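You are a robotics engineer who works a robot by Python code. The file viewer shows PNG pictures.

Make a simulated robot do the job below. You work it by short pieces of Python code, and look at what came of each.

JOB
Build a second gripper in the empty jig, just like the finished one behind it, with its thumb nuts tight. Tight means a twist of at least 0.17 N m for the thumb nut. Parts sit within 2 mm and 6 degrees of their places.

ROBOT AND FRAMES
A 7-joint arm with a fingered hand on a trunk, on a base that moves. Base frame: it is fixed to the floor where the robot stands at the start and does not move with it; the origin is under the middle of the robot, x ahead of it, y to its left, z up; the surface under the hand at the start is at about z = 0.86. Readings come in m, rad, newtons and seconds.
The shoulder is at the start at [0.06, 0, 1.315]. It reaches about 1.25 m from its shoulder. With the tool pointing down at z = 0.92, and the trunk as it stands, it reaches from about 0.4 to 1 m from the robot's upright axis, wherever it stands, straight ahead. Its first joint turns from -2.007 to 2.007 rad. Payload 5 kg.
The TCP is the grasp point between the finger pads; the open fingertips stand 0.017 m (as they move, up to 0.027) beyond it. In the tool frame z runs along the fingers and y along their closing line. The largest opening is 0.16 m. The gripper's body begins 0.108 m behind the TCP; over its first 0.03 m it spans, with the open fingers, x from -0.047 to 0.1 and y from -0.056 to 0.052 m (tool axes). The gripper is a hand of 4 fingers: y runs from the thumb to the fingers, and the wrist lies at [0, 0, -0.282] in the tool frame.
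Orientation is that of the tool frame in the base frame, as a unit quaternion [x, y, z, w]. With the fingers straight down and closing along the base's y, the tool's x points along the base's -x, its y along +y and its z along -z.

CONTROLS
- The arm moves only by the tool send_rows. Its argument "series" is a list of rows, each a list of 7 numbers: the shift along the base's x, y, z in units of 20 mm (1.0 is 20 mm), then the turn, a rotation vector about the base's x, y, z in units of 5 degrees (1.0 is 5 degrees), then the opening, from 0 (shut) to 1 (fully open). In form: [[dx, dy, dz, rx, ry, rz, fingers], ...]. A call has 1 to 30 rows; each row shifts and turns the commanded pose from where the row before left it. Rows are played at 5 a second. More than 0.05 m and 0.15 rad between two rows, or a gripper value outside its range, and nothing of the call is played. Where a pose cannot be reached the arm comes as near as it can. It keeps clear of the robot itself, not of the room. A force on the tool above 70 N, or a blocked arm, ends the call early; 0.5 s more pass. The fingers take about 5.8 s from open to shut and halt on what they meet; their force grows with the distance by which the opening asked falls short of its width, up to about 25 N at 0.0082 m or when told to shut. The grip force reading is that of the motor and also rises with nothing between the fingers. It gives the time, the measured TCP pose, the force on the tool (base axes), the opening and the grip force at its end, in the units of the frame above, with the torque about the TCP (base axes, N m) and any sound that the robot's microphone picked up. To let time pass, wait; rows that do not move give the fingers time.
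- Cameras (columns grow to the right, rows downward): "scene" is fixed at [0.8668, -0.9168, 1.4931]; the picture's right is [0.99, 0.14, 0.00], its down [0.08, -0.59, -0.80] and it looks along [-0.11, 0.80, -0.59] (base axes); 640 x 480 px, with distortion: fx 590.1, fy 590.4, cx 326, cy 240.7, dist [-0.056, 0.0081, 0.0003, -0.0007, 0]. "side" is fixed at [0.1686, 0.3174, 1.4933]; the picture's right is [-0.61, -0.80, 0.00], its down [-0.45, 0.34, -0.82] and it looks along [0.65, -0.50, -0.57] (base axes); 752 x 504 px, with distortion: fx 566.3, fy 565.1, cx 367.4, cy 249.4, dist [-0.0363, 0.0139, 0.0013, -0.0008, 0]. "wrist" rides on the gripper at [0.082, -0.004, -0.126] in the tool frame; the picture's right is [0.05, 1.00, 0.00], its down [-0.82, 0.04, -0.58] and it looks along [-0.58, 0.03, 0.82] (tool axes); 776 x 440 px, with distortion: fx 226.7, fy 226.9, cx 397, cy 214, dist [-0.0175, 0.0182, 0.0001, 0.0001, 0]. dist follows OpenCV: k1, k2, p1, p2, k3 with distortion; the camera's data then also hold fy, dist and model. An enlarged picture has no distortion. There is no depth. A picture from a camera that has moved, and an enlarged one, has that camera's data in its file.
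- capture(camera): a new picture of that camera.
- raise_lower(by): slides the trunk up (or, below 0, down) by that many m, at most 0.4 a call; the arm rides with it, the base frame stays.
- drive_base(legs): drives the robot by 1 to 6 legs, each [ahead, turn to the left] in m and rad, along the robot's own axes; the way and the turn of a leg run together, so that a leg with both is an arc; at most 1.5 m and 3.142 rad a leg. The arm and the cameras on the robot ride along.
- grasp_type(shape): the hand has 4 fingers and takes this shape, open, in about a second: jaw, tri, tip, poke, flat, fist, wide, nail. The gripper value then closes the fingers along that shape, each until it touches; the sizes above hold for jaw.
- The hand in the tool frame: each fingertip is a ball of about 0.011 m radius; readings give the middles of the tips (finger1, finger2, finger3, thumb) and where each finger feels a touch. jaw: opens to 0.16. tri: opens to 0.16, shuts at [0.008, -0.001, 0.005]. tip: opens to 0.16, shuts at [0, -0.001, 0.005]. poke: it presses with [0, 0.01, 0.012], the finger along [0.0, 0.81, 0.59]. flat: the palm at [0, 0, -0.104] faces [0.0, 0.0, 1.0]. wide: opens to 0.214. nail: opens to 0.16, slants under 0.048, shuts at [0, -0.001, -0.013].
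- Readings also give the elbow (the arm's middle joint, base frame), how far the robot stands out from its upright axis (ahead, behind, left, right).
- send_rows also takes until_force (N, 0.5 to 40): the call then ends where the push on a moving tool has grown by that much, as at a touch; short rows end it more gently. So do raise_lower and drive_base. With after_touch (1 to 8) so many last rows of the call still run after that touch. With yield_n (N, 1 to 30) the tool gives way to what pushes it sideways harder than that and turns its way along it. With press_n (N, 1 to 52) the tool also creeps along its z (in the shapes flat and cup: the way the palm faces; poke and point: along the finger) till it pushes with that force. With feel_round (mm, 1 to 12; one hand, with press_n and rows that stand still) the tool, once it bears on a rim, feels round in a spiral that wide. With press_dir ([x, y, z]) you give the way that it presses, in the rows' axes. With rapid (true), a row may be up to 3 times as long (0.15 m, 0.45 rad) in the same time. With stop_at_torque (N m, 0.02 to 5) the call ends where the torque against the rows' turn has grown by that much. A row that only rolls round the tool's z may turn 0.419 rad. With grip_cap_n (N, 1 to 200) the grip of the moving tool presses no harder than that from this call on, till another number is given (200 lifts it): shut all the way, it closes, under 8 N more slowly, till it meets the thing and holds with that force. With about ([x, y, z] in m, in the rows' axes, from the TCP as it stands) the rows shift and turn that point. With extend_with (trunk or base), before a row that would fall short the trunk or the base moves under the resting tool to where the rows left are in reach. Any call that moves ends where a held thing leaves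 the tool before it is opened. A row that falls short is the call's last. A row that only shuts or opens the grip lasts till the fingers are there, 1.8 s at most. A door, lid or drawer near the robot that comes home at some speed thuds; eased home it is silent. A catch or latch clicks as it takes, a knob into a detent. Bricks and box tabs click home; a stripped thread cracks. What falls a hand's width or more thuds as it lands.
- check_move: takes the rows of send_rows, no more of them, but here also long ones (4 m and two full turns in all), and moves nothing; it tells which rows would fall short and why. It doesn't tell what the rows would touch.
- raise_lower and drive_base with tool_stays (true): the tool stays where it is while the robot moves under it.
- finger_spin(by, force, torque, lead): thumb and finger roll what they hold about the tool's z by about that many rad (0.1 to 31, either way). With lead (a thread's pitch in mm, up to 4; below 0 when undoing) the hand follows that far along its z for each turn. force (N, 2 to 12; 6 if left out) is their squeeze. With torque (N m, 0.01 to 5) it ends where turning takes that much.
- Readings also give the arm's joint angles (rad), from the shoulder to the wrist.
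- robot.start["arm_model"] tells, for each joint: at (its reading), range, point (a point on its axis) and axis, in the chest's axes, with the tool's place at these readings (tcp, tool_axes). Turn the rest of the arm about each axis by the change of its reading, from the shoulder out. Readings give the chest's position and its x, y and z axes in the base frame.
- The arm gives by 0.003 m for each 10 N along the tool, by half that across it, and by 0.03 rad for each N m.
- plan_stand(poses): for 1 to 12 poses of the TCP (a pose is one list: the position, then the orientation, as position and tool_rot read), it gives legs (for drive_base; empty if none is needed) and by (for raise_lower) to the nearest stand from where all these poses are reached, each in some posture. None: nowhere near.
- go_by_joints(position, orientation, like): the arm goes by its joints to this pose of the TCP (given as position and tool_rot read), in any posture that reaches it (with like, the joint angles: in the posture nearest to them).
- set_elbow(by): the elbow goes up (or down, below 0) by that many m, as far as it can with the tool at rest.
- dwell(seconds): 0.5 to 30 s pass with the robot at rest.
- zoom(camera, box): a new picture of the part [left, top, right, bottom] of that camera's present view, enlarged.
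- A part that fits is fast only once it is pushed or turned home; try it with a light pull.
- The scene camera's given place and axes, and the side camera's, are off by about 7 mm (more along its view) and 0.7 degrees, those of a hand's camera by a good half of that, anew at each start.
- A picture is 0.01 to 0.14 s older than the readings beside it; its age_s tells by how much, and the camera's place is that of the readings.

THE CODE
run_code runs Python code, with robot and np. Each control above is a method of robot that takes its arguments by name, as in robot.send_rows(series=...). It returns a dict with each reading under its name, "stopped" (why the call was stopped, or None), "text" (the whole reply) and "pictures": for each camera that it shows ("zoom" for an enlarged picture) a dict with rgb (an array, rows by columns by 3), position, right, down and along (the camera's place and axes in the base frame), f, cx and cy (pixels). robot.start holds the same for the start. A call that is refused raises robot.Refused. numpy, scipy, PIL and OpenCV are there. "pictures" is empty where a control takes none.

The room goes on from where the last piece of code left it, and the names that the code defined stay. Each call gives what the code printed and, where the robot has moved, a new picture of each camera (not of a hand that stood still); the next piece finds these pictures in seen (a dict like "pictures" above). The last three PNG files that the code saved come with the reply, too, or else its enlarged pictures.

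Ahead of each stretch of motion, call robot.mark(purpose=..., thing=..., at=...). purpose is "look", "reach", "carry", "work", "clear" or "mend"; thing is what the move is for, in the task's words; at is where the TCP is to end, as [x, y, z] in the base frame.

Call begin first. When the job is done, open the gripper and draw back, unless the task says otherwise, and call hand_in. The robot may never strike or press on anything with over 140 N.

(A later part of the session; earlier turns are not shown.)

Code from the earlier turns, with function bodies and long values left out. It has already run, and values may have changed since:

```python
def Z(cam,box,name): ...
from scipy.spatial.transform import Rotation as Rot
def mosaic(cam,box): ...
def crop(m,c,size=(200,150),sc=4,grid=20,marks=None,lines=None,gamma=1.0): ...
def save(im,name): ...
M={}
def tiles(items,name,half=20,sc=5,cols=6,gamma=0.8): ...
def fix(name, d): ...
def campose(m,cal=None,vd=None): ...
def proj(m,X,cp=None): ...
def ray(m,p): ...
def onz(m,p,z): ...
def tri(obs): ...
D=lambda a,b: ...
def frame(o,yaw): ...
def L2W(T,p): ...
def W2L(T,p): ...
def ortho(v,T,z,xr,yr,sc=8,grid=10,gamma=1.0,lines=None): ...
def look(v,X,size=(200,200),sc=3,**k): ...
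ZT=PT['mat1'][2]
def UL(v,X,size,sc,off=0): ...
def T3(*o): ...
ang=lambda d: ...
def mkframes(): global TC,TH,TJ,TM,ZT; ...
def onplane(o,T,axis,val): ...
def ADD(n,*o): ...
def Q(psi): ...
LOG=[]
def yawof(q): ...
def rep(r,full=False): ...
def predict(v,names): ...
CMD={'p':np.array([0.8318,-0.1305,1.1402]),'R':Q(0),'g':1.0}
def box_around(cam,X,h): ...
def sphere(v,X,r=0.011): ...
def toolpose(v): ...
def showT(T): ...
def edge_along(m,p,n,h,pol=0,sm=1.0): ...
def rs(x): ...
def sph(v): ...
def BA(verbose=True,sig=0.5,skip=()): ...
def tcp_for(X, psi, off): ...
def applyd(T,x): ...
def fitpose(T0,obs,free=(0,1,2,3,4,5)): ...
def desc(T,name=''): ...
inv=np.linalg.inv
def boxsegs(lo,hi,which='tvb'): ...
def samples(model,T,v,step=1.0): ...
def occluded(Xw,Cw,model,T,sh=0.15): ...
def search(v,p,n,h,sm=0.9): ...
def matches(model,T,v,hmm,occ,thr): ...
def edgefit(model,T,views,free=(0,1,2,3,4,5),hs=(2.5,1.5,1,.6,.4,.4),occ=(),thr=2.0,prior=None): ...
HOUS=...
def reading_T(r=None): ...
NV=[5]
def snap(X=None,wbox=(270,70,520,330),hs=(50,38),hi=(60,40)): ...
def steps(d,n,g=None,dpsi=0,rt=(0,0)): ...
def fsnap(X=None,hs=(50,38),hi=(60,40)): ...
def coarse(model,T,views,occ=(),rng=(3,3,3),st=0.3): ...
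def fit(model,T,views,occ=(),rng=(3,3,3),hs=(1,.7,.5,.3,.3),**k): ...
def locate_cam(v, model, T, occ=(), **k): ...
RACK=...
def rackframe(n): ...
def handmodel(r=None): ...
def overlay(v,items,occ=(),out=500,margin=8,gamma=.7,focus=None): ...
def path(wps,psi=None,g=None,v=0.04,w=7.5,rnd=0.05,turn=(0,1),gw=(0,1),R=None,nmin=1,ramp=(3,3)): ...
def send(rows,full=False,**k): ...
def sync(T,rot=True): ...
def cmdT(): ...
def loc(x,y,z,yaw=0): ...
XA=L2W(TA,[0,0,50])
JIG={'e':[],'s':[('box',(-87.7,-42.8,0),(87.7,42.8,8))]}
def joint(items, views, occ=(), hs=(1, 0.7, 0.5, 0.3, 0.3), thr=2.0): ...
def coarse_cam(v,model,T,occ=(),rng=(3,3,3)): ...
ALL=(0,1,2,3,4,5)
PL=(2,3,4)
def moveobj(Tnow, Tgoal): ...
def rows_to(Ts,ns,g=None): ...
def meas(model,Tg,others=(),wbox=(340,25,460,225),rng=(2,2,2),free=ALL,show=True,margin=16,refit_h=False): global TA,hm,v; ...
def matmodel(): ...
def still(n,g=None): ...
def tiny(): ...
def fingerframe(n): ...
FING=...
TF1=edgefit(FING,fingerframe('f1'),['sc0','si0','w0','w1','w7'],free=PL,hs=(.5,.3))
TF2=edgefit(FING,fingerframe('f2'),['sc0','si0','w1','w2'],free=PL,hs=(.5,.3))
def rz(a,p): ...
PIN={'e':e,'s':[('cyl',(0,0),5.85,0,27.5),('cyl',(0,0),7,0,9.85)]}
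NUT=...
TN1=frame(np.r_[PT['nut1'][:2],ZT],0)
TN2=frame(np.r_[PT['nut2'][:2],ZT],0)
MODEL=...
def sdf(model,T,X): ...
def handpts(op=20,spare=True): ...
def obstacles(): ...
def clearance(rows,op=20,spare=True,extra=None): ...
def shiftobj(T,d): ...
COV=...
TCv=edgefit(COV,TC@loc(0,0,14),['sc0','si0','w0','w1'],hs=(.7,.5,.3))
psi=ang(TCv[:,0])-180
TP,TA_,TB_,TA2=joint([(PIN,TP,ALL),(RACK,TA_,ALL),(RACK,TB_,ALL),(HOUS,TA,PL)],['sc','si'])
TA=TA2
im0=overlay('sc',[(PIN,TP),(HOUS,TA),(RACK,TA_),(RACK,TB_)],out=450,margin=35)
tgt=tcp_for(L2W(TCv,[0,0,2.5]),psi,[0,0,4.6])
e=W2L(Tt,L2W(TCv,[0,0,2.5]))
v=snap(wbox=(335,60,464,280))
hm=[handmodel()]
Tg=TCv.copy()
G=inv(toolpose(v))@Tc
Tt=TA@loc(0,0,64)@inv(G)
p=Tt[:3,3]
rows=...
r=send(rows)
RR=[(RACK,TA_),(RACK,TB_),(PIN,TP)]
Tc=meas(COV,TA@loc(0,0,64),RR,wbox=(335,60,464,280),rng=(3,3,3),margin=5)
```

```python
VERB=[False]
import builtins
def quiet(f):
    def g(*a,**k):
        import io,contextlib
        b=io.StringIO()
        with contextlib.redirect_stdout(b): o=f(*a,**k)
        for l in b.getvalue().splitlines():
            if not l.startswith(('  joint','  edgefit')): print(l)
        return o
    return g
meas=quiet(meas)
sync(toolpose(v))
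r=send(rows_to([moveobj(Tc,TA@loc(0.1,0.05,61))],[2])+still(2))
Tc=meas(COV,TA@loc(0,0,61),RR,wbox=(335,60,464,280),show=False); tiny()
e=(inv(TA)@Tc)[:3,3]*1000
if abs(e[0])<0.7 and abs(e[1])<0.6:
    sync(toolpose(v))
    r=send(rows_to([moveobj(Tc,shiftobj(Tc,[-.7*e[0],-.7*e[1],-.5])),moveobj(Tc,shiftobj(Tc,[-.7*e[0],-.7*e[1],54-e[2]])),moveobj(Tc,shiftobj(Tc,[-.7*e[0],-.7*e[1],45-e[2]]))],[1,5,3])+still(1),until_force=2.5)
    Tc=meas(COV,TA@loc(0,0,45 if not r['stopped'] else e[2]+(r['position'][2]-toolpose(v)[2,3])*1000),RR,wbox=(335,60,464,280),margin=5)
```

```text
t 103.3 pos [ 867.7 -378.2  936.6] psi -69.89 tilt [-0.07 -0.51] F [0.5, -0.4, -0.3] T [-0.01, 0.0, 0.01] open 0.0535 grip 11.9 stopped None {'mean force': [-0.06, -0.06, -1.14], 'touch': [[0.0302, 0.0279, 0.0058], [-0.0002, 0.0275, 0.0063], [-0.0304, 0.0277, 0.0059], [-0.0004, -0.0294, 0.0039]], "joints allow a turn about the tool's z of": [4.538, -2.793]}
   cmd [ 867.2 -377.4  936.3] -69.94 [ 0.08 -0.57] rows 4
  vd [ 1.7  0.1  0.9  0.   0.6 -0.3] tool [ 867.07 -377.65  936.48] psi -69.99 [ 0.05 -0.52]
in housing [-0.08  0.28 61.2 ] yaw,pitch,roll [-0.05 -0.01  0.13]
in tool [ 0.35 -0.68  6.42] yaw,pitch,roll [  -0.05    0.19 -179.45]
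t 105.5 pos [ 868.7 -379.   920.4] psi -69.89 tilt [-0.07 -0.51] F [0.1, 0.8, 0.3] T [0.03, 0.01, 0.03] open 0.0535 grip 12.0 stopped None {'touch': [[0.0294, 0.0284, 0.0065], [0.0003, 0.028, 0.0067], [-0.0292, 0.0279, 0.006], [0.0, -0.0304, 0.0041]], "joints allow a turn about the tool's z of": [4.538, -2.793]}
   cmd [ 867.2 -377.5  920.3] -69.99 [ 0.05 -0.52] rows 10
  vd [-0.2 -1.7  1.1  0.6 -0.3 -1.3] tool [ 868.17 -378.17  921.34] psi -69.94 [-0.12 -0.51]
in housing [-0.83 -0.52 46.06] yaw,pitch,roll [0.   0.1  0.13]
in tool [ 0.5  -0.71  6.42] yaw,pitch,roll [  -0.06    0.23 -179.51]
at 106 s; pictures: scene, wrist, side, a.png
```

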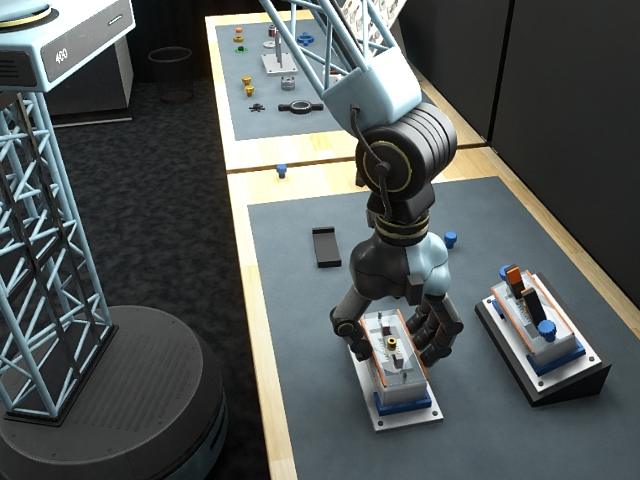

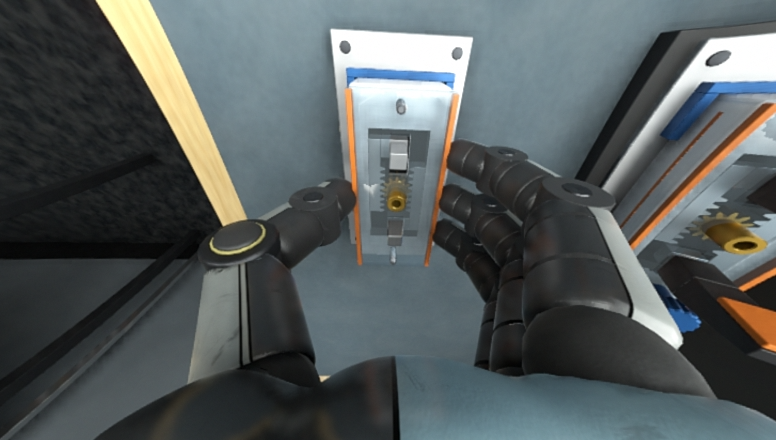

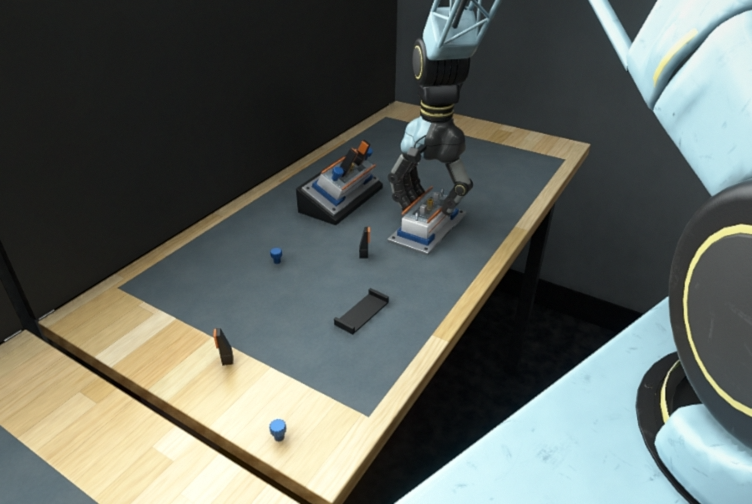

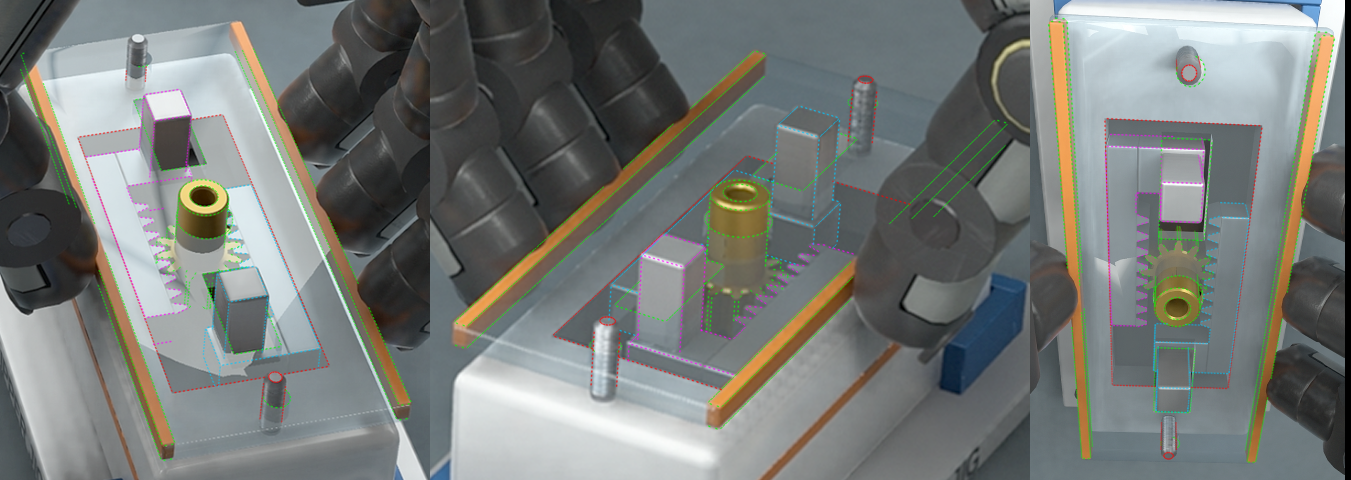

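```python
sync(toolpose(v))
r=send(rows_to([moveobj(Tc,shiftobj(Tc,[.5,.3,-2.3]))],[2])+still(1))
robot.mark(purpose='clear',thing='cover',at=[0.86,-0.32,ZT+.125])
r=send([[0,0,0,0,0,0,0.066/0.16]])
Tc=meas(COV,TA@loc(0,0,41.3),RR,wbox=(335,60,464,280),margin=5,refit_h=True)
```

```text
t 106.2 pos [ 867.  -377.9  918.8] psi -69.89 tilt [-0.07 -0.51] F [-0.3, -0.2, -0.2] T [0.02, 0.0, 0.03] open 0.0535 grip 12.1 stopped None {'touch': [[0.0298, 0.0279, 0.0062], [-0.0001, 0.0275, 0.0061], [-0.0305, 0.0277, 0.0057], [0.0002, -0.0301, 0.004]], "joints allow a turn about the tool's z of": [4.538, -2.793]}
   cmd [ 867.7 -377.8  919. ] -69.94 [-0.12 -0.51] rows 3
t 107.4 pos [ 867.  -377.9  918.9] psi -69.89 tilt [-0.07 -0.51] F [-0.5, -0.2, 0.0] T [-0.04, -0.01, -0.05] open 0.0657 grip 0.1 stopped None {'mean force': [0.17, -0.01, -0.45], "joints allow a turn about the tool's z of": [4.538, -2.793]}
   cmd [ 867.7 -377.8  919. ] -69.94 [-0.12 -0.51] rows 1
  vd [-0.5 -0.1 -0.4  0.3 -0.9 -1.2] tool [ 867.37 -377.52  918.76] psi -69.95 [-0.1  -0.49]
housing moved [ 0.01 -0.03 -0.  ] yaw,pitch,roll [ 0.03 -0.    0.  ]
in housing [-0.03  0.01 40.14] yaw,pitch,roll [-0.01 -0.03  0.11]
in tool [ 0.45 -0.69  9.76] yaw,pitch,roll [  -0.09    0.34 -179.54]
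at 107 s; pictures: scene, wrist, side, a.png
```

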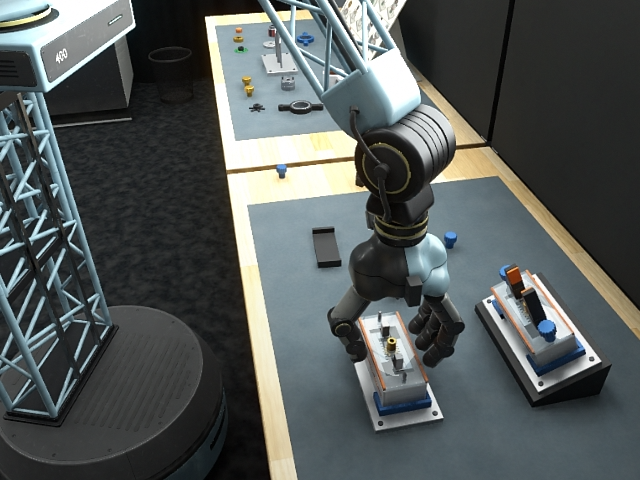

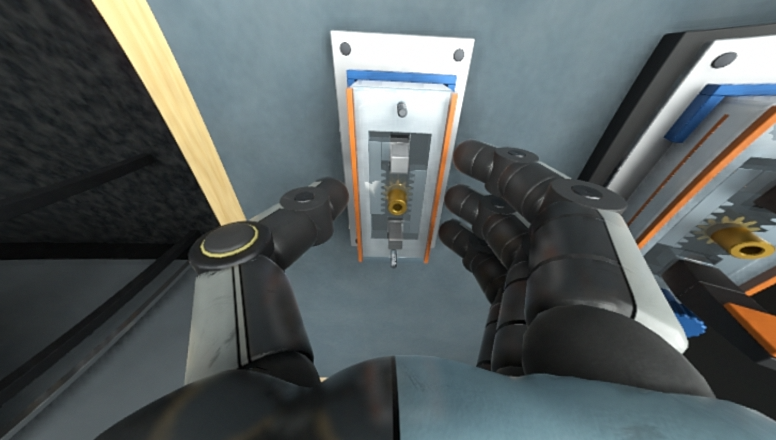

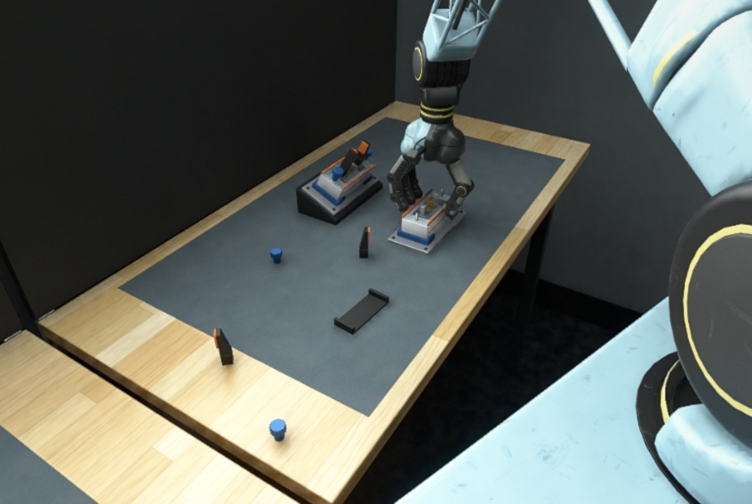

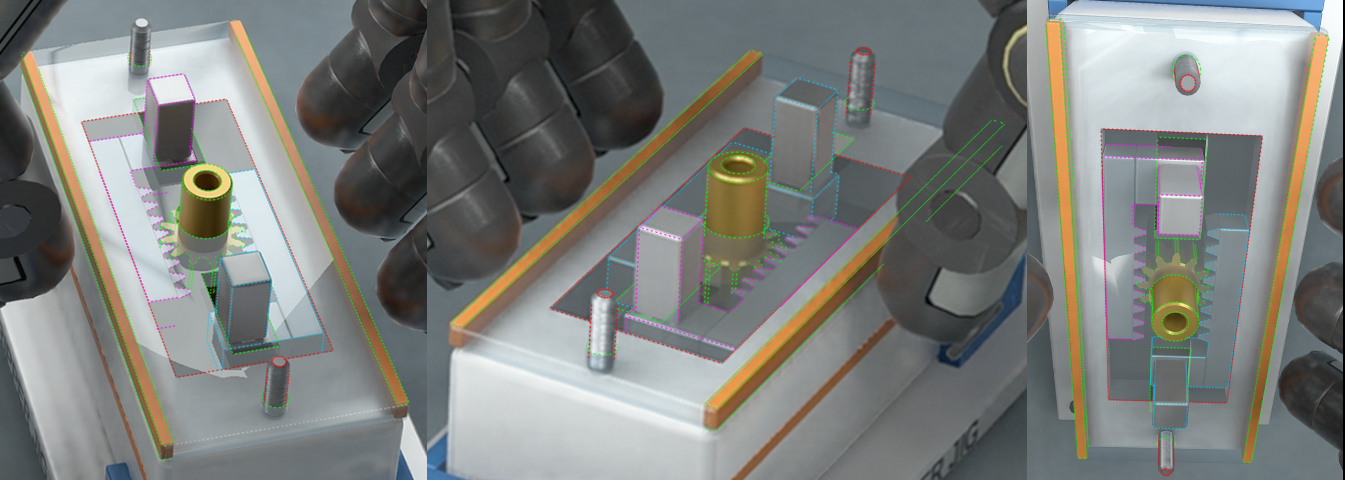

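```python
TCv=Tc
def obstacles(): return {'model':(MODEL,TM),'jig':(JIG,TJ),'housing':(HOUS,TA),'rackA':(RACK,TA_),'rackB':(RACK,TB_),'pin':(PIN,TP),'f1':(FING,TF1),'f2':(FING,TF2),'n1':(NUT,TN1),'n2':(NUT,TN2),'stand':({'s':[('box',(-50,-20,0),(50,20,14))]},TC),'cover':({'s':[('box',(-64,-29,0),(64,29,5))]},TCv),'table':({'s':[('box',(-900,-900,-50),(900,900,0))]},TJ),'wall':({'s':[('box',(-900,-900,0),(900,-418,900))]},TJ)}
sync(toolpose(v))
psi=-70; tgt=tcp_for(L2W(TN2,[0,0,20.5]),psi,[0,-0.3,5.1])
p=CMD['p']; up=np.array([0.83,-0.315,ZT+0.125])
rows=path([[p[0],p[1],ZT+0.120],up],psi=psi,g=0.09/0.16,v=0.022,rnd=0.025,ramp=(3,2)); clearance(rows,66,False)
robot.mark(purpose='clear',thing='cover',at=up.tolist())
r=send(rows)
robot.mark(purpose='reach',thing='first thumb nut',at=tgt.tolist())
r=robot.grasp_type(shape='tip'); rep(r); CMD['g']=1.0
rows=path([tgt+[0,0,.095],tgt+[0,0,.028]],psi=psi,g=0.034/0.16,v=0.026,gw=(0,0.01),rnd=0.05,ramp=(3,4))+still(1,0.034/.16); clearance(rows,60)
r=send(rows); print(r['fingertips'])
v=snap(TN2[:3,3]+[0,0,.02],wbox=(335,140,464,213)); hm=[handmodel()]
save(np.hstack([overlay(u,[(NUT,TN2)],out=400,margin=5) for u in ['sc0','si0','w0',v]]),'a')
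```

```text
{'housing': (4.1, 0, 'thumb'), 'rackA': (14.0, 0, 'thumb'), 'rackB': (15.4, 0, 'finger'), 'pin': (22.1, 0, 'thumb'), 'cover': (2.9, 0, 'thumb')} rows 8
t 109.4 pos [ 831.6 -316.1  986.2] psi -69.89 tilt [ 0.12 -0.23] F [-0.4, -1.2, 0.5] T [0.0, -0.03, 0.01] open 0.0875 grip 0.1 stopped None {"joints allow a turn about the tool's z of": [4.538, -2.967]}
   cmd [ 830.  -315.   985.6] -70.0 [0. 0.] rows 8
t 110.3 pos [ 831.7 -316.2  986. ] psi -69.89 tilt [ 0.25 -0.04] F [-0.7, -1.1, -0.3] T [0.02, 0.01, 0.01] open 0.1581 grip 0.0 stopped None {}
{'f2': (25.1, 24, 'spare'), 'n2': (26.6, 23, 'thumb')} rows 25
t 115.5 pos [613.8 124.2 914.1] psi -69.89 tilt [0.16 0.03] F [-0.1, -0.2, 0.3] T [0.01, 0.01, 0.0] open 0.034 grip 0.0 stopped None {"joints allow a turn about the tool's z of": [4.363, -4.189]}
   cmd [612.  123.9 914.2] -70.0 [-0.  0.] rows 25
[[0.0296, 0.1251, -0.0147], [-0.0007, 0.027, 0.0059], [-0.0296, 0.1246, -0.0151], [0.0002, -0.0305, 0.0043]]
at 116 s; pictures: scene, wrist, side, a.png
```

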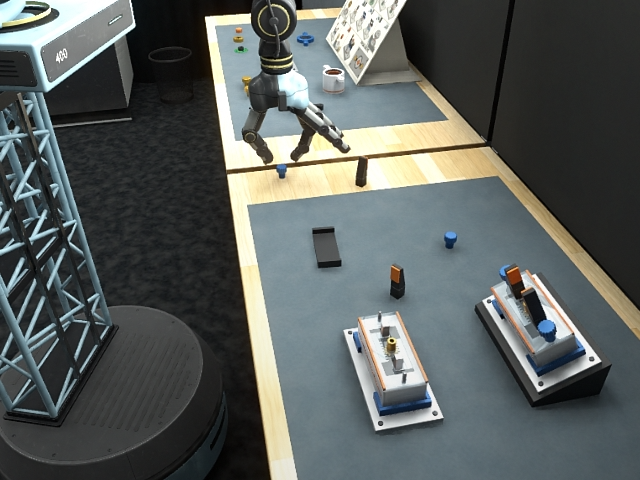

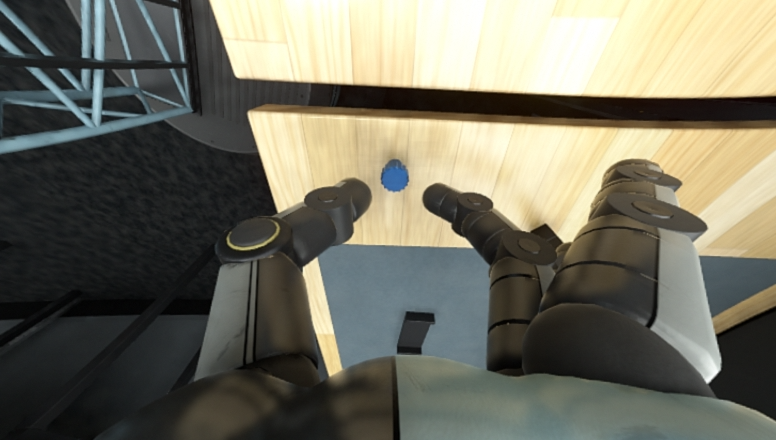

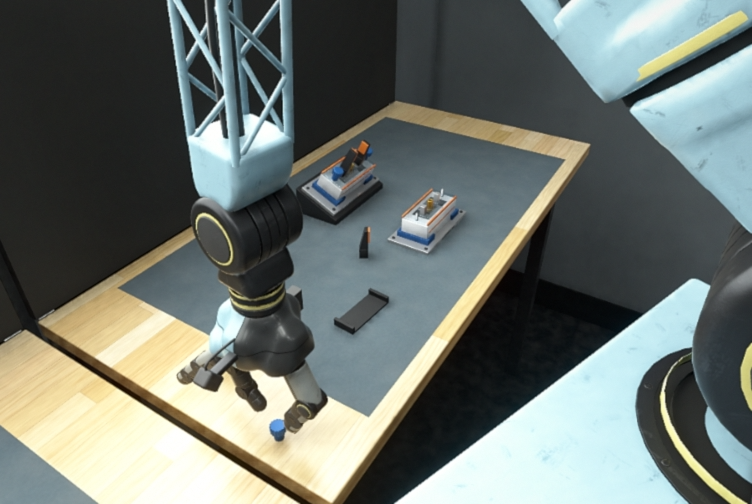

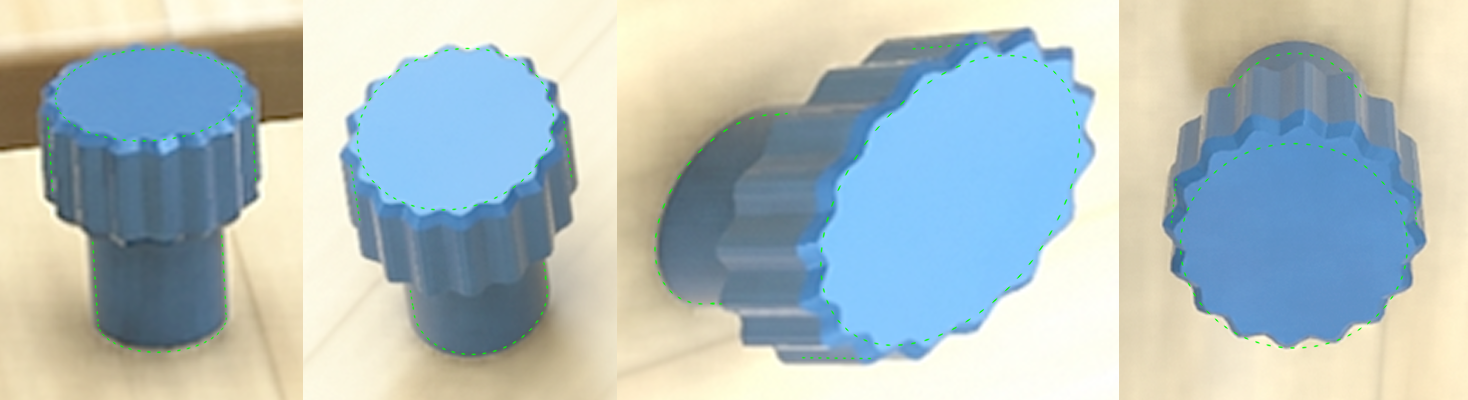

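```python
def mknut(rt=10.3,rv=9.35,Rt=11.0,Rv=10.0,rs=6.75,H=25.9,zb=13.95):
    e=[('cyl',(0,0),rs,.3,zb),('circ',(0,0,0),rs)]
    for k in range(16):
        a=22.5*k
        for s in(1,-1):
            e+=[('seg',rz(a,(rt,0,H)),rz(a+s*11.25,(rv,0,H))),('seg',rz(a,(Rt,0,zb)),rz(a+s*11.25,(Rv,0,zb)))]
        e+=[('seg',rz(a,(Rt-.1,0,z0)),rz(a,(Rt-.1,0,z0+1.5))) for z0 in(15,19,23)]
    return {'e':e,'s':[('cyl',(0,0),Rv+.2,zb,H-1),('cyl',(0,0),rs,0,zb+1)]}
NUT=mknut()
def score(model,T,views,occ):
    s=0
    for u in views:
        m=matches(model,T,u,.3,occ,2.0)
        if m is None: continue
        P,q,n,sg=m; s+=np.exp(-(((proj(u,L2W(T,P))-q)*n).sum(1)/sg/1.5)**2).sum()
    return s
qfit=quiet(edgefit)
def fitnut(T,views,occ=(),free=ALL,rng=(2,2,2)):
    best=None
    for a in np.arange(0,22.5,4.5):
        U=coarse(NUT,T@loc(0,0,0,a),views,occ,rng); U=qfit(NUT,U,views,occ=occ,free=free,hs=(.7,.4,.3)); s=score(NUT,U,views,occ)
        if best is None or s>best[0]: best=(s,U)
    return best[1]
TN2n=fitnut(TN2,['sc0','si0','w0'],free=PL,rng=(1,1,0)); desc(TN2n); desc(TN2)
TN1n=fitnut(TN1,['sc0','si0','w0','w1','w2'],free=PL,rng=(1,1,0)); desc(TN1n); desc(TN1)
TN1,TN2=TN1n,TN2n
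coarse_cam(v,NUT,TN2,hm); joint([(NUT,TN2,())],[v],hm); Tt=toolpose(v); desc(inv(Tt)@TN2,'in tool')
save(np.hstack([overlay(u,[(NUT,TN2)],out=330,margin=3) for u in ['sc0','si0','w0',v]]),'a')
```

```text
[611.51 124.14 860.63] yaw,pitch,roll [18.44  0.    0.  ]
 [611.69 123.8  860.63] yaw,pitch,roll [0. 0. 0.]
 [954.12 -72.75 860.63] yaw,pitch,roll [-4.04  0.    0.  ]
 [953.82 -72.82 860.63] yaw,pitch,roll [0. 0. 0.]
  joint [(0, 'w36', 147, 0.87)]
  vd [-0.2 -0.1  0.1 -0.1  0.3 -0.1] tool [614.07 123.41 913.53] psi -69.88 [0.17 0.02]
in tool [ 1.41 -2.18 52.9 ] yaw,pitch,roll [ 91.69  -0.04 179.83]
at 116 s; pictures: a.png
```

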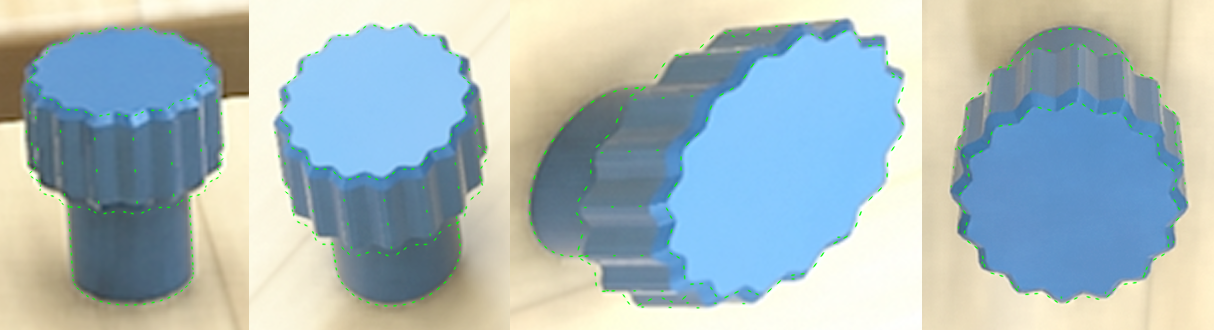

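```python
NUT=mknut(zb=14.7,rt=10.15,rv=9.25,Rt=10.9)
TN2=qfit(NUT,TN2,['sc0','si0','w0'],free=PL,hs=(.5,.3)); TN1=qfit(NUT,TN1,['sc0','si0','w0','w1','w2'],free=PL,hs=(.5,.3))
joint([(NUT,TN2,())],[v],hm); sync(toolpose(v))
tgt=tcp_for(L2W(TN2,[0,0,20.3]),psi,[0,-0.3,5.1])
r=send(path([tgt+[0,0,.012],tgt],psi=psi,g=0.030/0.16,v=0.009,gw=(0.3,1),ramp=(2,3))+still(1,.03/.16))
def wsnap(box):
    v='w%d'%NV[0];NV[0]+=1; M[v]=mosaic('wrist',box); return v
v=wsnap((335,155,464,228)); hm=[handmodel()]
coarse_cam(v,NUT,TN2,hm); joint([(NUT,TN2,())],[v],hm); Tt=toolpose(v); e=W2L(Tt,L2W(TN2,[0,0,20.3])); print(e); tiny()
if abs(e[0])<1.1 and abs(e[1]+.3)<1.5 and 3.3<e[2]<6.6:
    r=send([[0,0,0,0,0,0,0]],grip_cap_n=8); print(r['fingertips'])
    v=wsnap((335,155,464,228)); hm=[handmodel()]; M[v]['vd']=M['w%d'%(NV[0]-2)]['vd']
    Tn=fit(NUT,TN2,[v],hm); G=inv(toolpose(v))@Tn; desc(G,'in tool'); desc(Tn)
    save(overlay(v,[(NUT,Tn)],hm,out=330,margin=6),'a')
```

```text
joint [(0, 'w36', 145, 0.61)]
  vd [-0.4 -0.1  0.1 -0.1  0.1  1.3] tool [614.33 122.73 912.32] psi -69.88 [0.16 0.02]
t 117.2 pos [610.5 124.6 888.6] psi -69.96 tilt [ 0.28 -0.2 ] F [0.2, 0.6, 0.4] T [0.04, -0.01, -0.01] open 0.0288 grip 0.1 stopped None {"joints allow a turn about the tool's z of": [4.363, -4.363]}
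   cmd [611.8 124.2 886. ] -70.0 [-0. -0.] rows 6
  joint [(0, 'w37', 144, 0.7)]
  vd [-0.4  0.3  0.1  1.8  0.1  1.3] tool [611.53 124.66 887.47] psi -69.97 [ 0.31 -0.02]
[-0.5318 -0.2223  6.5346]
t 118.7 pos [610.4 124.5 888.6] psi -69.96 tilt [ 0.25 -0.04] F [-1.1, 0.1, 0.6] T [0.02, -0.03, -0.03] open 0.0176 grip 8.0 stopped None {'mean force': [-0.06, -0.1, 0.22], 'touch': [None, [0.0004, 0.0114, 0.0052], None, [0.0, -0.0113, 0.0035]], "joints allow a turn about the tool's z of": [4.363, -4.363]}
   cmd [611.8 124.2 886. ] -70.0 [-0. -0.] rows 1
[[0.0296, 0.111, -0.0037], [0.0003, 0.0193, 0.0063], [-0.0295, 0.1112, -0.0042], [0.0008, -0.0207, 0.0038]]
  edgefit {'w38': (108, 0.54)}
in tool [-0.72 -0.69 26.57] yaw,pitch,roll [  91.72   -0.94 -179.84]
 [611.   123.78 860.9 ] yaw,pitch,roll [18.31  0.84  0.45]
at 119 s; pictures: scene, wrist, side, a.png
```

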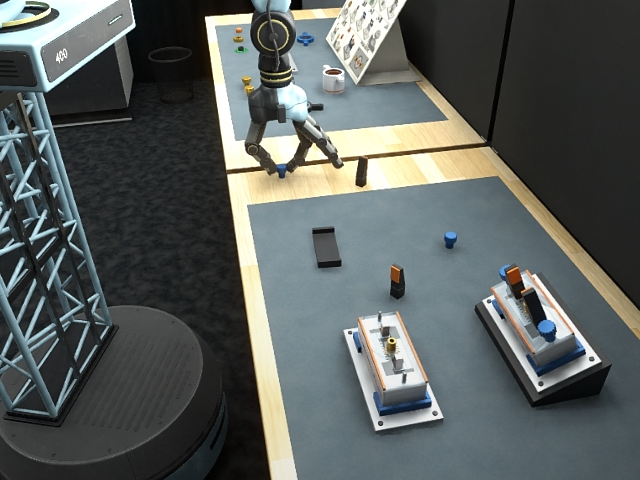

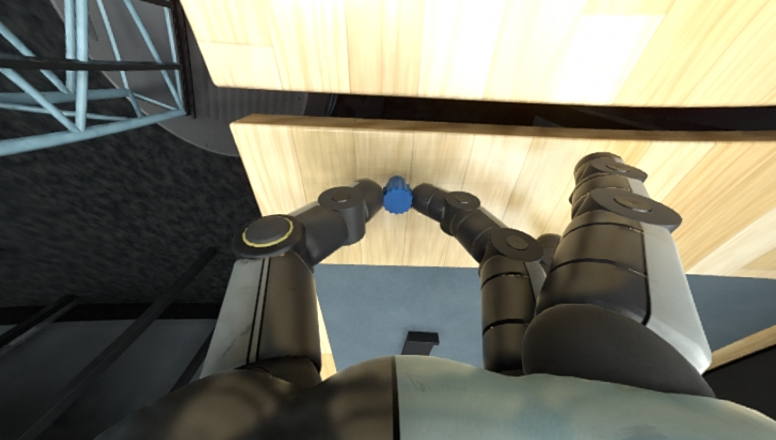

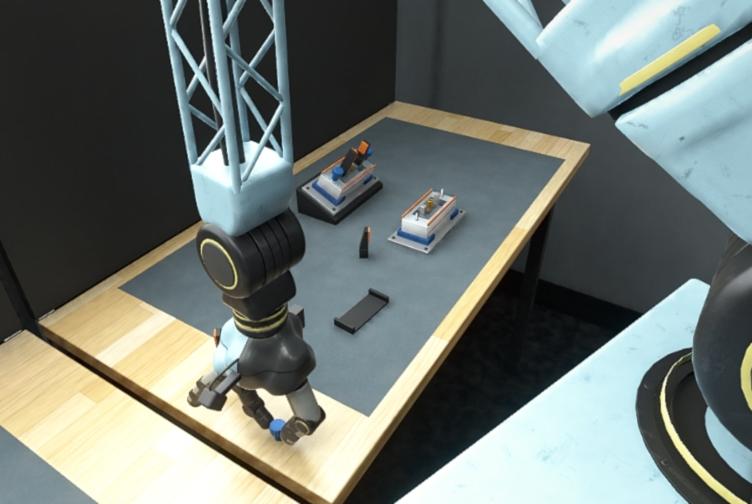

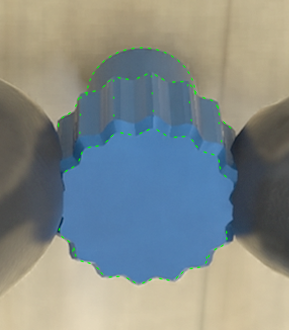

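```python
def clearance(rows,op=20,spare=True,extra=None,skip=(),lim=2.0,from_row=1):
    P,L=handpts(op,spare)
    if extra is not None: P=np.vstack([P,extra]);L=L+['held']*len(extra)
    T=cmdT(); best={}
    for i,a in enumerate(rows):
        for _ in range(3):
            T=applyd(T,np.r_[np.radians(np.array(a[3:6])*5),np.array(a[:3])*.02]/3); X=L2W(T,P[:,:3])
            if i<from_row: continue
            for n,(m,U) in obstacles().items():
                if n in skip: continue
                d=sdf(m,U,X)-P[:,3]; j=d.argmin()
                if n not in best or d[j]<best[n][0]: best[n]=(round(float(d[j]),1),i,L[j])
    print({n:b for n,b in best.items() if b[0]<25},'rows',len(rows))
    assert min(b[0] for b in best.values())>lim
sync(toolpose(v))
PSA=ang(TA[:,0])-180
p=tcp_for(L2W(TA,[-55.77,0,61.5]),PSA,G[:3,3]*1000)
rows=path([[CMD['p'][0],CMD['p'][1],ZT+.115],[p[0]-.003,p[1],ZT+.125],p],psi=PSA,v=0.036,rnd=0.045,ramp=(5,7))+still(1)
NUTX=np.array([[0,0,20,6.8]])
clearance(rows,20,extra=NUTX,skip=['n2'])
robot.mark(purpose='carry',thing='first thumb nut',at=(p-[0,0,.008]).tolist())
r=send(rows)
RR=[(RACK,TA_),(RACK,TB_),(PIN,TP),(COV,TCv)]
Tn=meas(NUT,cmdT()@G,RR,wbox=(335,30,464,228),rng=(3.5,3.5,3),margin=12)
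```

```text
{'model': (23.0, 22, 'spare'), 'housing': (5.3, 25, 'held'), 'rackB': (15.4, 25, 'held'), 'cover': (16.2, 25, 'held'), 'table': (11.8, 1, 'held')} rows 26
t 124.3 pos [ 883.5 -427.1  958.2] psi -69.89 tilt [-0.64 -0.11] F [-0.4, 0.1, -0.6] T [0.01, 0.02, 0.01] open 0.0176 grip 8.2 stopped None {'touch': [None, [-0.0001, 0.0114, 0.0065], None, [-0.0004, -0.0113, 0.0044]], "joints allow a turn about the tool's z of": [4.538, -2.618]}
   cmd [ 886.2 -428.8  956.9] -69.85 [ 0. -0.] rows 26
  vd [-0.9 -1.1 -0.3 -0.  -1.3 -0.3] tool [ 883.78 -427.24  957.16] psi -69.94 [-0.6 -0.2]
in housing [-53.67   1.66  62.02] yaw,pitch,roll [-91.52   1.36  -0.66]
in tool [-0.63 -0.57 26.34] yaw,pitch,roll [  91.42   -1.27 -179.98]
at 124 s; pictures: scene, wrist, side, a.png
```

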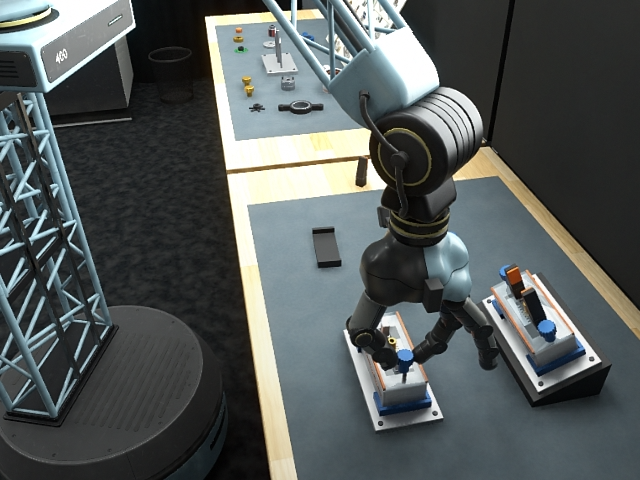

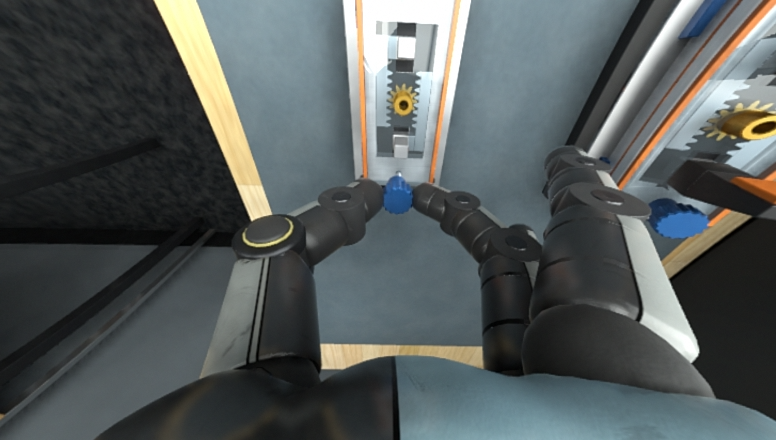

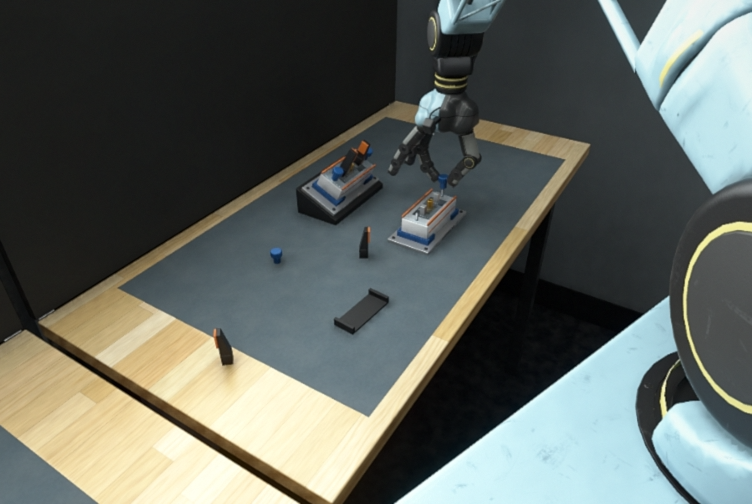

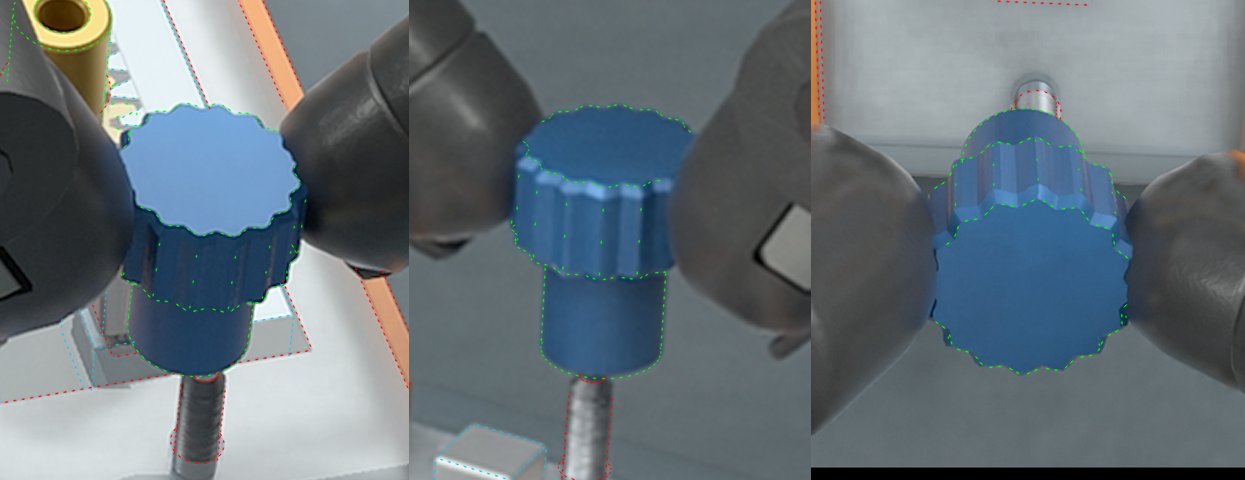

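```python
def upright(T,x,y,z,frac=1.0):
    zz=T[:3,2]; rv=np.cross(zz,TA[:3,2])*frac
    U=T.copy(); U[:3,:3]=Rot.from_rotvec(rv).as_matrix()@T[:3,:3]; U[:3,3]=L2W(TA,[x,y,z]); return U
sync(toolpose(v)); SX=-55.77
Tg=upright(Tn,SX+.2,0.15,58.7,.8)
r=send(rows_to([moveobj(Tn,Tg)],[2])+still(2))
Tn=meas(NUT,Tg,RR,wbox=(335,30,464,228),show=False); tiny()
e=(inv(TA)@Tn)[:3,3]*1000-[SX,0,0]
if np.hypot(e[0],e[1])<1.0:
    sync(toolpose(v))
    r=send(rows_to([moveobj(Tn,shiftobj(Tn,[-.7*e[0],-.7*e[1],-.5])),moveobj(Tn,shiftobj(Tn,[-.7*e[0],-.7*e[1],47-e[2]]))],[1,10]),until_force=2.5)
    Tn=meas(NUT,shiftobj(Tn,[0,0,(r['position'][2]-toolpose(v)[2,3])*1000]),RR,wbox=(335,30,464,228),margin=12,rng=(2,2,3))
```

```text
t 125.1 pos [ 885.1 -430.   953.9] psi -69.80 tilt [ 0.18 -0.54] F [0.5, 0.5, 0.2] T [-0.01, -0.01, -0.04] open 0.0176 grip 7.8 stopped None {'mean force': [-0.11, 0.09, -0.39], 'touch': [None, [0.0002, 0.0103, 0.0059], None, [-0.0004, -0.0112, 0.0034]], "joints allow a turn about the tool's z of": [4.538, -2.618]}
   cmd [ 885.5 -428.9  953.9] -69.95 [ 0.25 -1.06] rows 4
  vd [-0.5 -0.2 -0.1 -0.  -1.  -0.5] tool [ 885.39 -429.29  953.58] psi -69.93 [ 0.17 -0.57]
in housing [-55.93   0.67  58.27] yaw,pitch,roll [-91.84   0.74  -0.04]
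in tool [-0.68 -0.66 26.5 ] yaw,pitch,roll [  91.76   -1.25 -179.97]
t 127.8 pos [ 886.1 -430.5  944.6] psi -69.80 tilt [ 0.21 -0.7 ] F [-1.2, 0.8, -2.6] T [0.0, 0.01, -0.01] open 0.0174 grip 7.9 stopped stopped in row 11: the force on the tool changed by as much as was asked; the commanded pose now lies on the row's line, as far along as the tool got {'touch': [None, [0.0002, 0.0109, 0.006], None, [0.0, -0.011, 0.004]], "joints allow a turn about the tool's z of": [4.538, -2.618], 'stopped in row 11': "the force on the tool changed by as much as was asked; the commanded pose now lies on the row's line, as far along as the tool got"}
   cmd [ 885.8 -429.   942.3] -69.93 [ 0.17 -0.57] rows 11
  vd [-0.9 -1.9  1.4  0.3 -0.7 -1.5] tool [ 885.87 -429.04  943.86] psi -69.94 [ 0.26 -0.51]
in housing [-55.74  -0.01  48.33] yaw,pitch,roll [-91.6    0.26   0.3 ]
in tool [-0.6  -0.49 26.71] yaw,pitch,roll [  91.52   -0.74 -179.73]
at 128 s; pictures: scene, wrist, side, a.png
```

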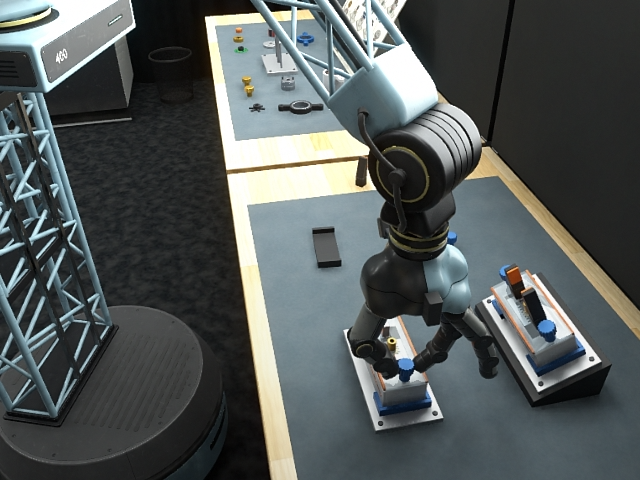

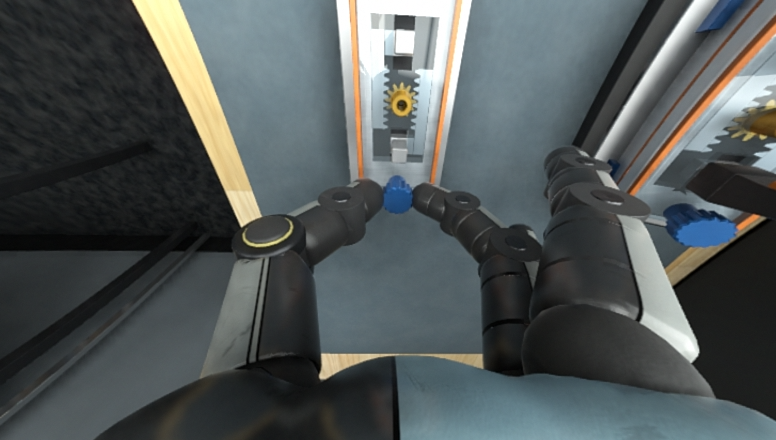

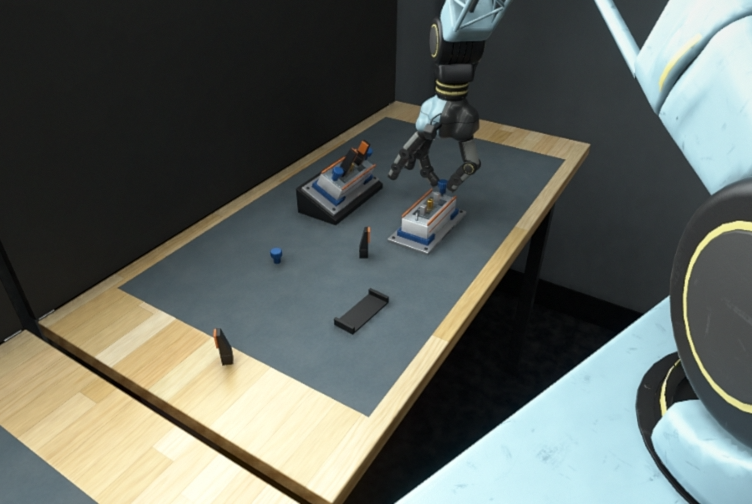

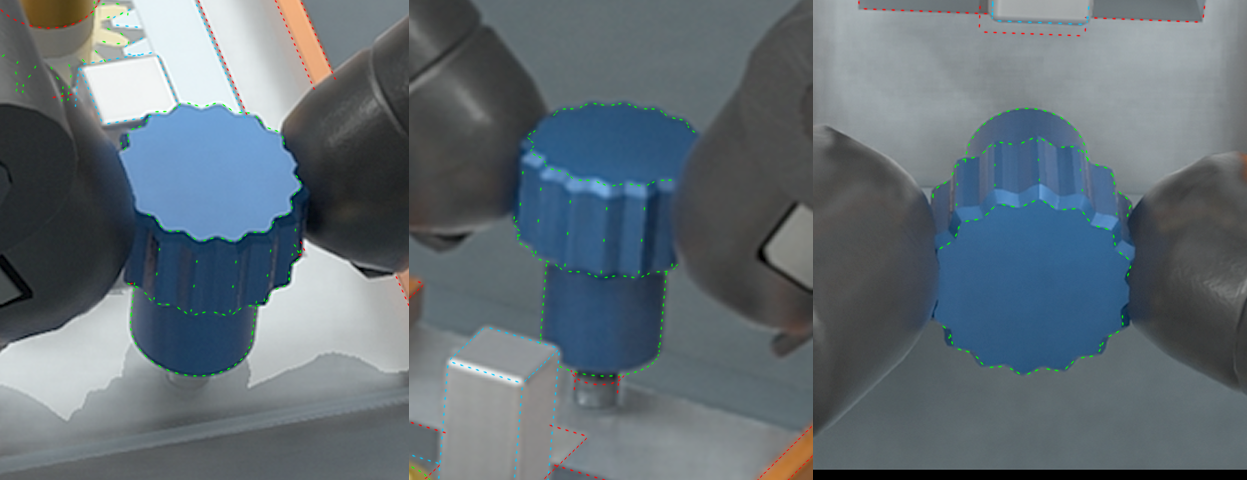

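```python
robot.mark(purpose='work',thing='first thumb nut',at=(CMD['p']-[0,0,.003]).tolist())
r=send([[0,0,0,0,0,0,0.018/0.16]],grip_cap_n=200)
r=robot.finger_spin(by=31,force=8,torque=0.22,lead=1.5); rep(r,True)
```

```text
t 128.5 pos [ 886.2 -430.1  944.7] psi -69.89 tilt [ 0.18 -0.54] F [0.4, -0.9, 1.4] T [0.0, 0.0, 0.0] open 0.0183 grip 0.1 stopped None {'mean force': [-0.23, -0.08, -0.68], 'touch': [None, [-0.0001, 0.0103, 0.0071], None, [0.0004, -0.0111, 0.004]], "joints allow a turn about the tool's z of": [4.538, -2.618]}
   cmd [ 886.1 -430.5  944.6] -69.8 [ 0.21 -0.7 ] rows 1
time: 188.0
position: [0.895, -0.4272, 0.9601]
tool_rot: [-0.329, 0.944, 0.005, 0.012]
wrist_force: [-0.6, -0.4, 0.1]
mean force: [-0.37, 0.35, 0.88]
wrist_torque: [-0.01, -0.03, 0.0]
opening: 0.0456
finger_force: 0.1
shape: tip
fingertips: [[0.0295, 0.1246, -0.015], [-0.0001, 0.0327, 0.0064], [-0.0302, 0.1223, -0.0137], [0.0006, -0.0349, 0.0042]]
joint angles: [0.03, 1.377, -1.096, 1.229, 1.232, 1.211, 2.89]
elbow: [0.6735, -0.0532, 1.3925]
trunk travel left (down, up): [-0.671, 0.319]
robot x, y, heading: [0.1192, -0.0007, 0.007]
stands out: [0.84, 0.31, 0.35, 0.509]
chest position: [0.1197, 0.0002, 1.3165]
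chest axes: [[1.0, 0.0019, -0.0001], [-0.0019, 1.0, 0.0001], [0.0001, -0.0001, 1.0]]
fingers rolled: 7.645
strokes: 9
at 188 s; pictures: scene, wrist, side
```

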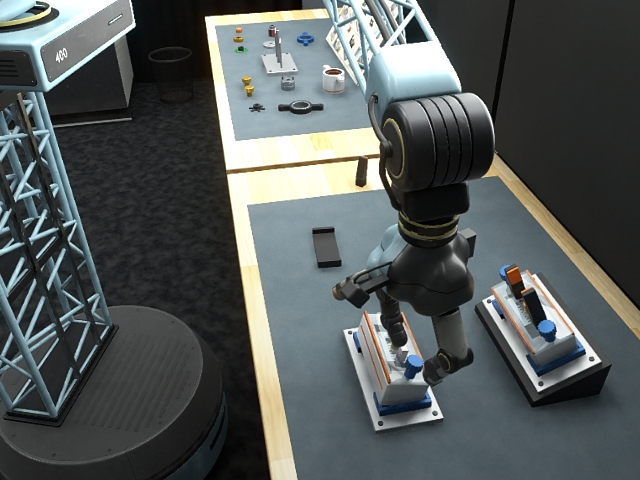

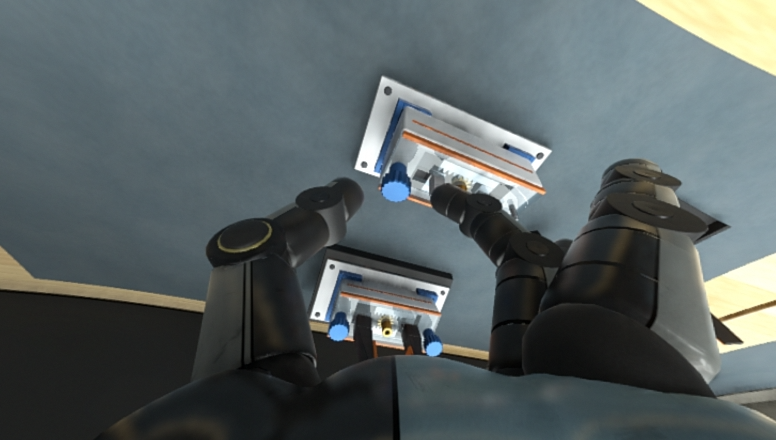

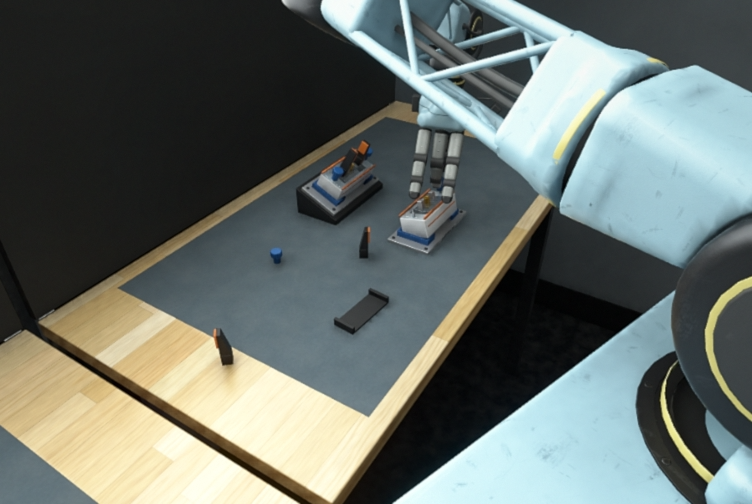

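```python
print(r['stopped'],[k for k in r if k not in LOG[-2]])
v=snap(XA,wbox=(340,65,560,230),hs=(55,62)); hm=[handmodel()]
save(np.hstack([look('sc',L2W(TA,[0,0,30]),(640,740),0.9,grid=0,gamma=.8),look('si',L2W(TA,[0,0,30]),(480,444),1.5,grid=0,gamma=.8)]),'a')
save(look(v,L2W(TA,[0,0,25]),(1300,900),0.8,grid=0,gamma=.8),'b')
```

```text
None ['fingers rolled', 'strokes', 'pictures']
at 188 s; pictures: a.png, b.png
```

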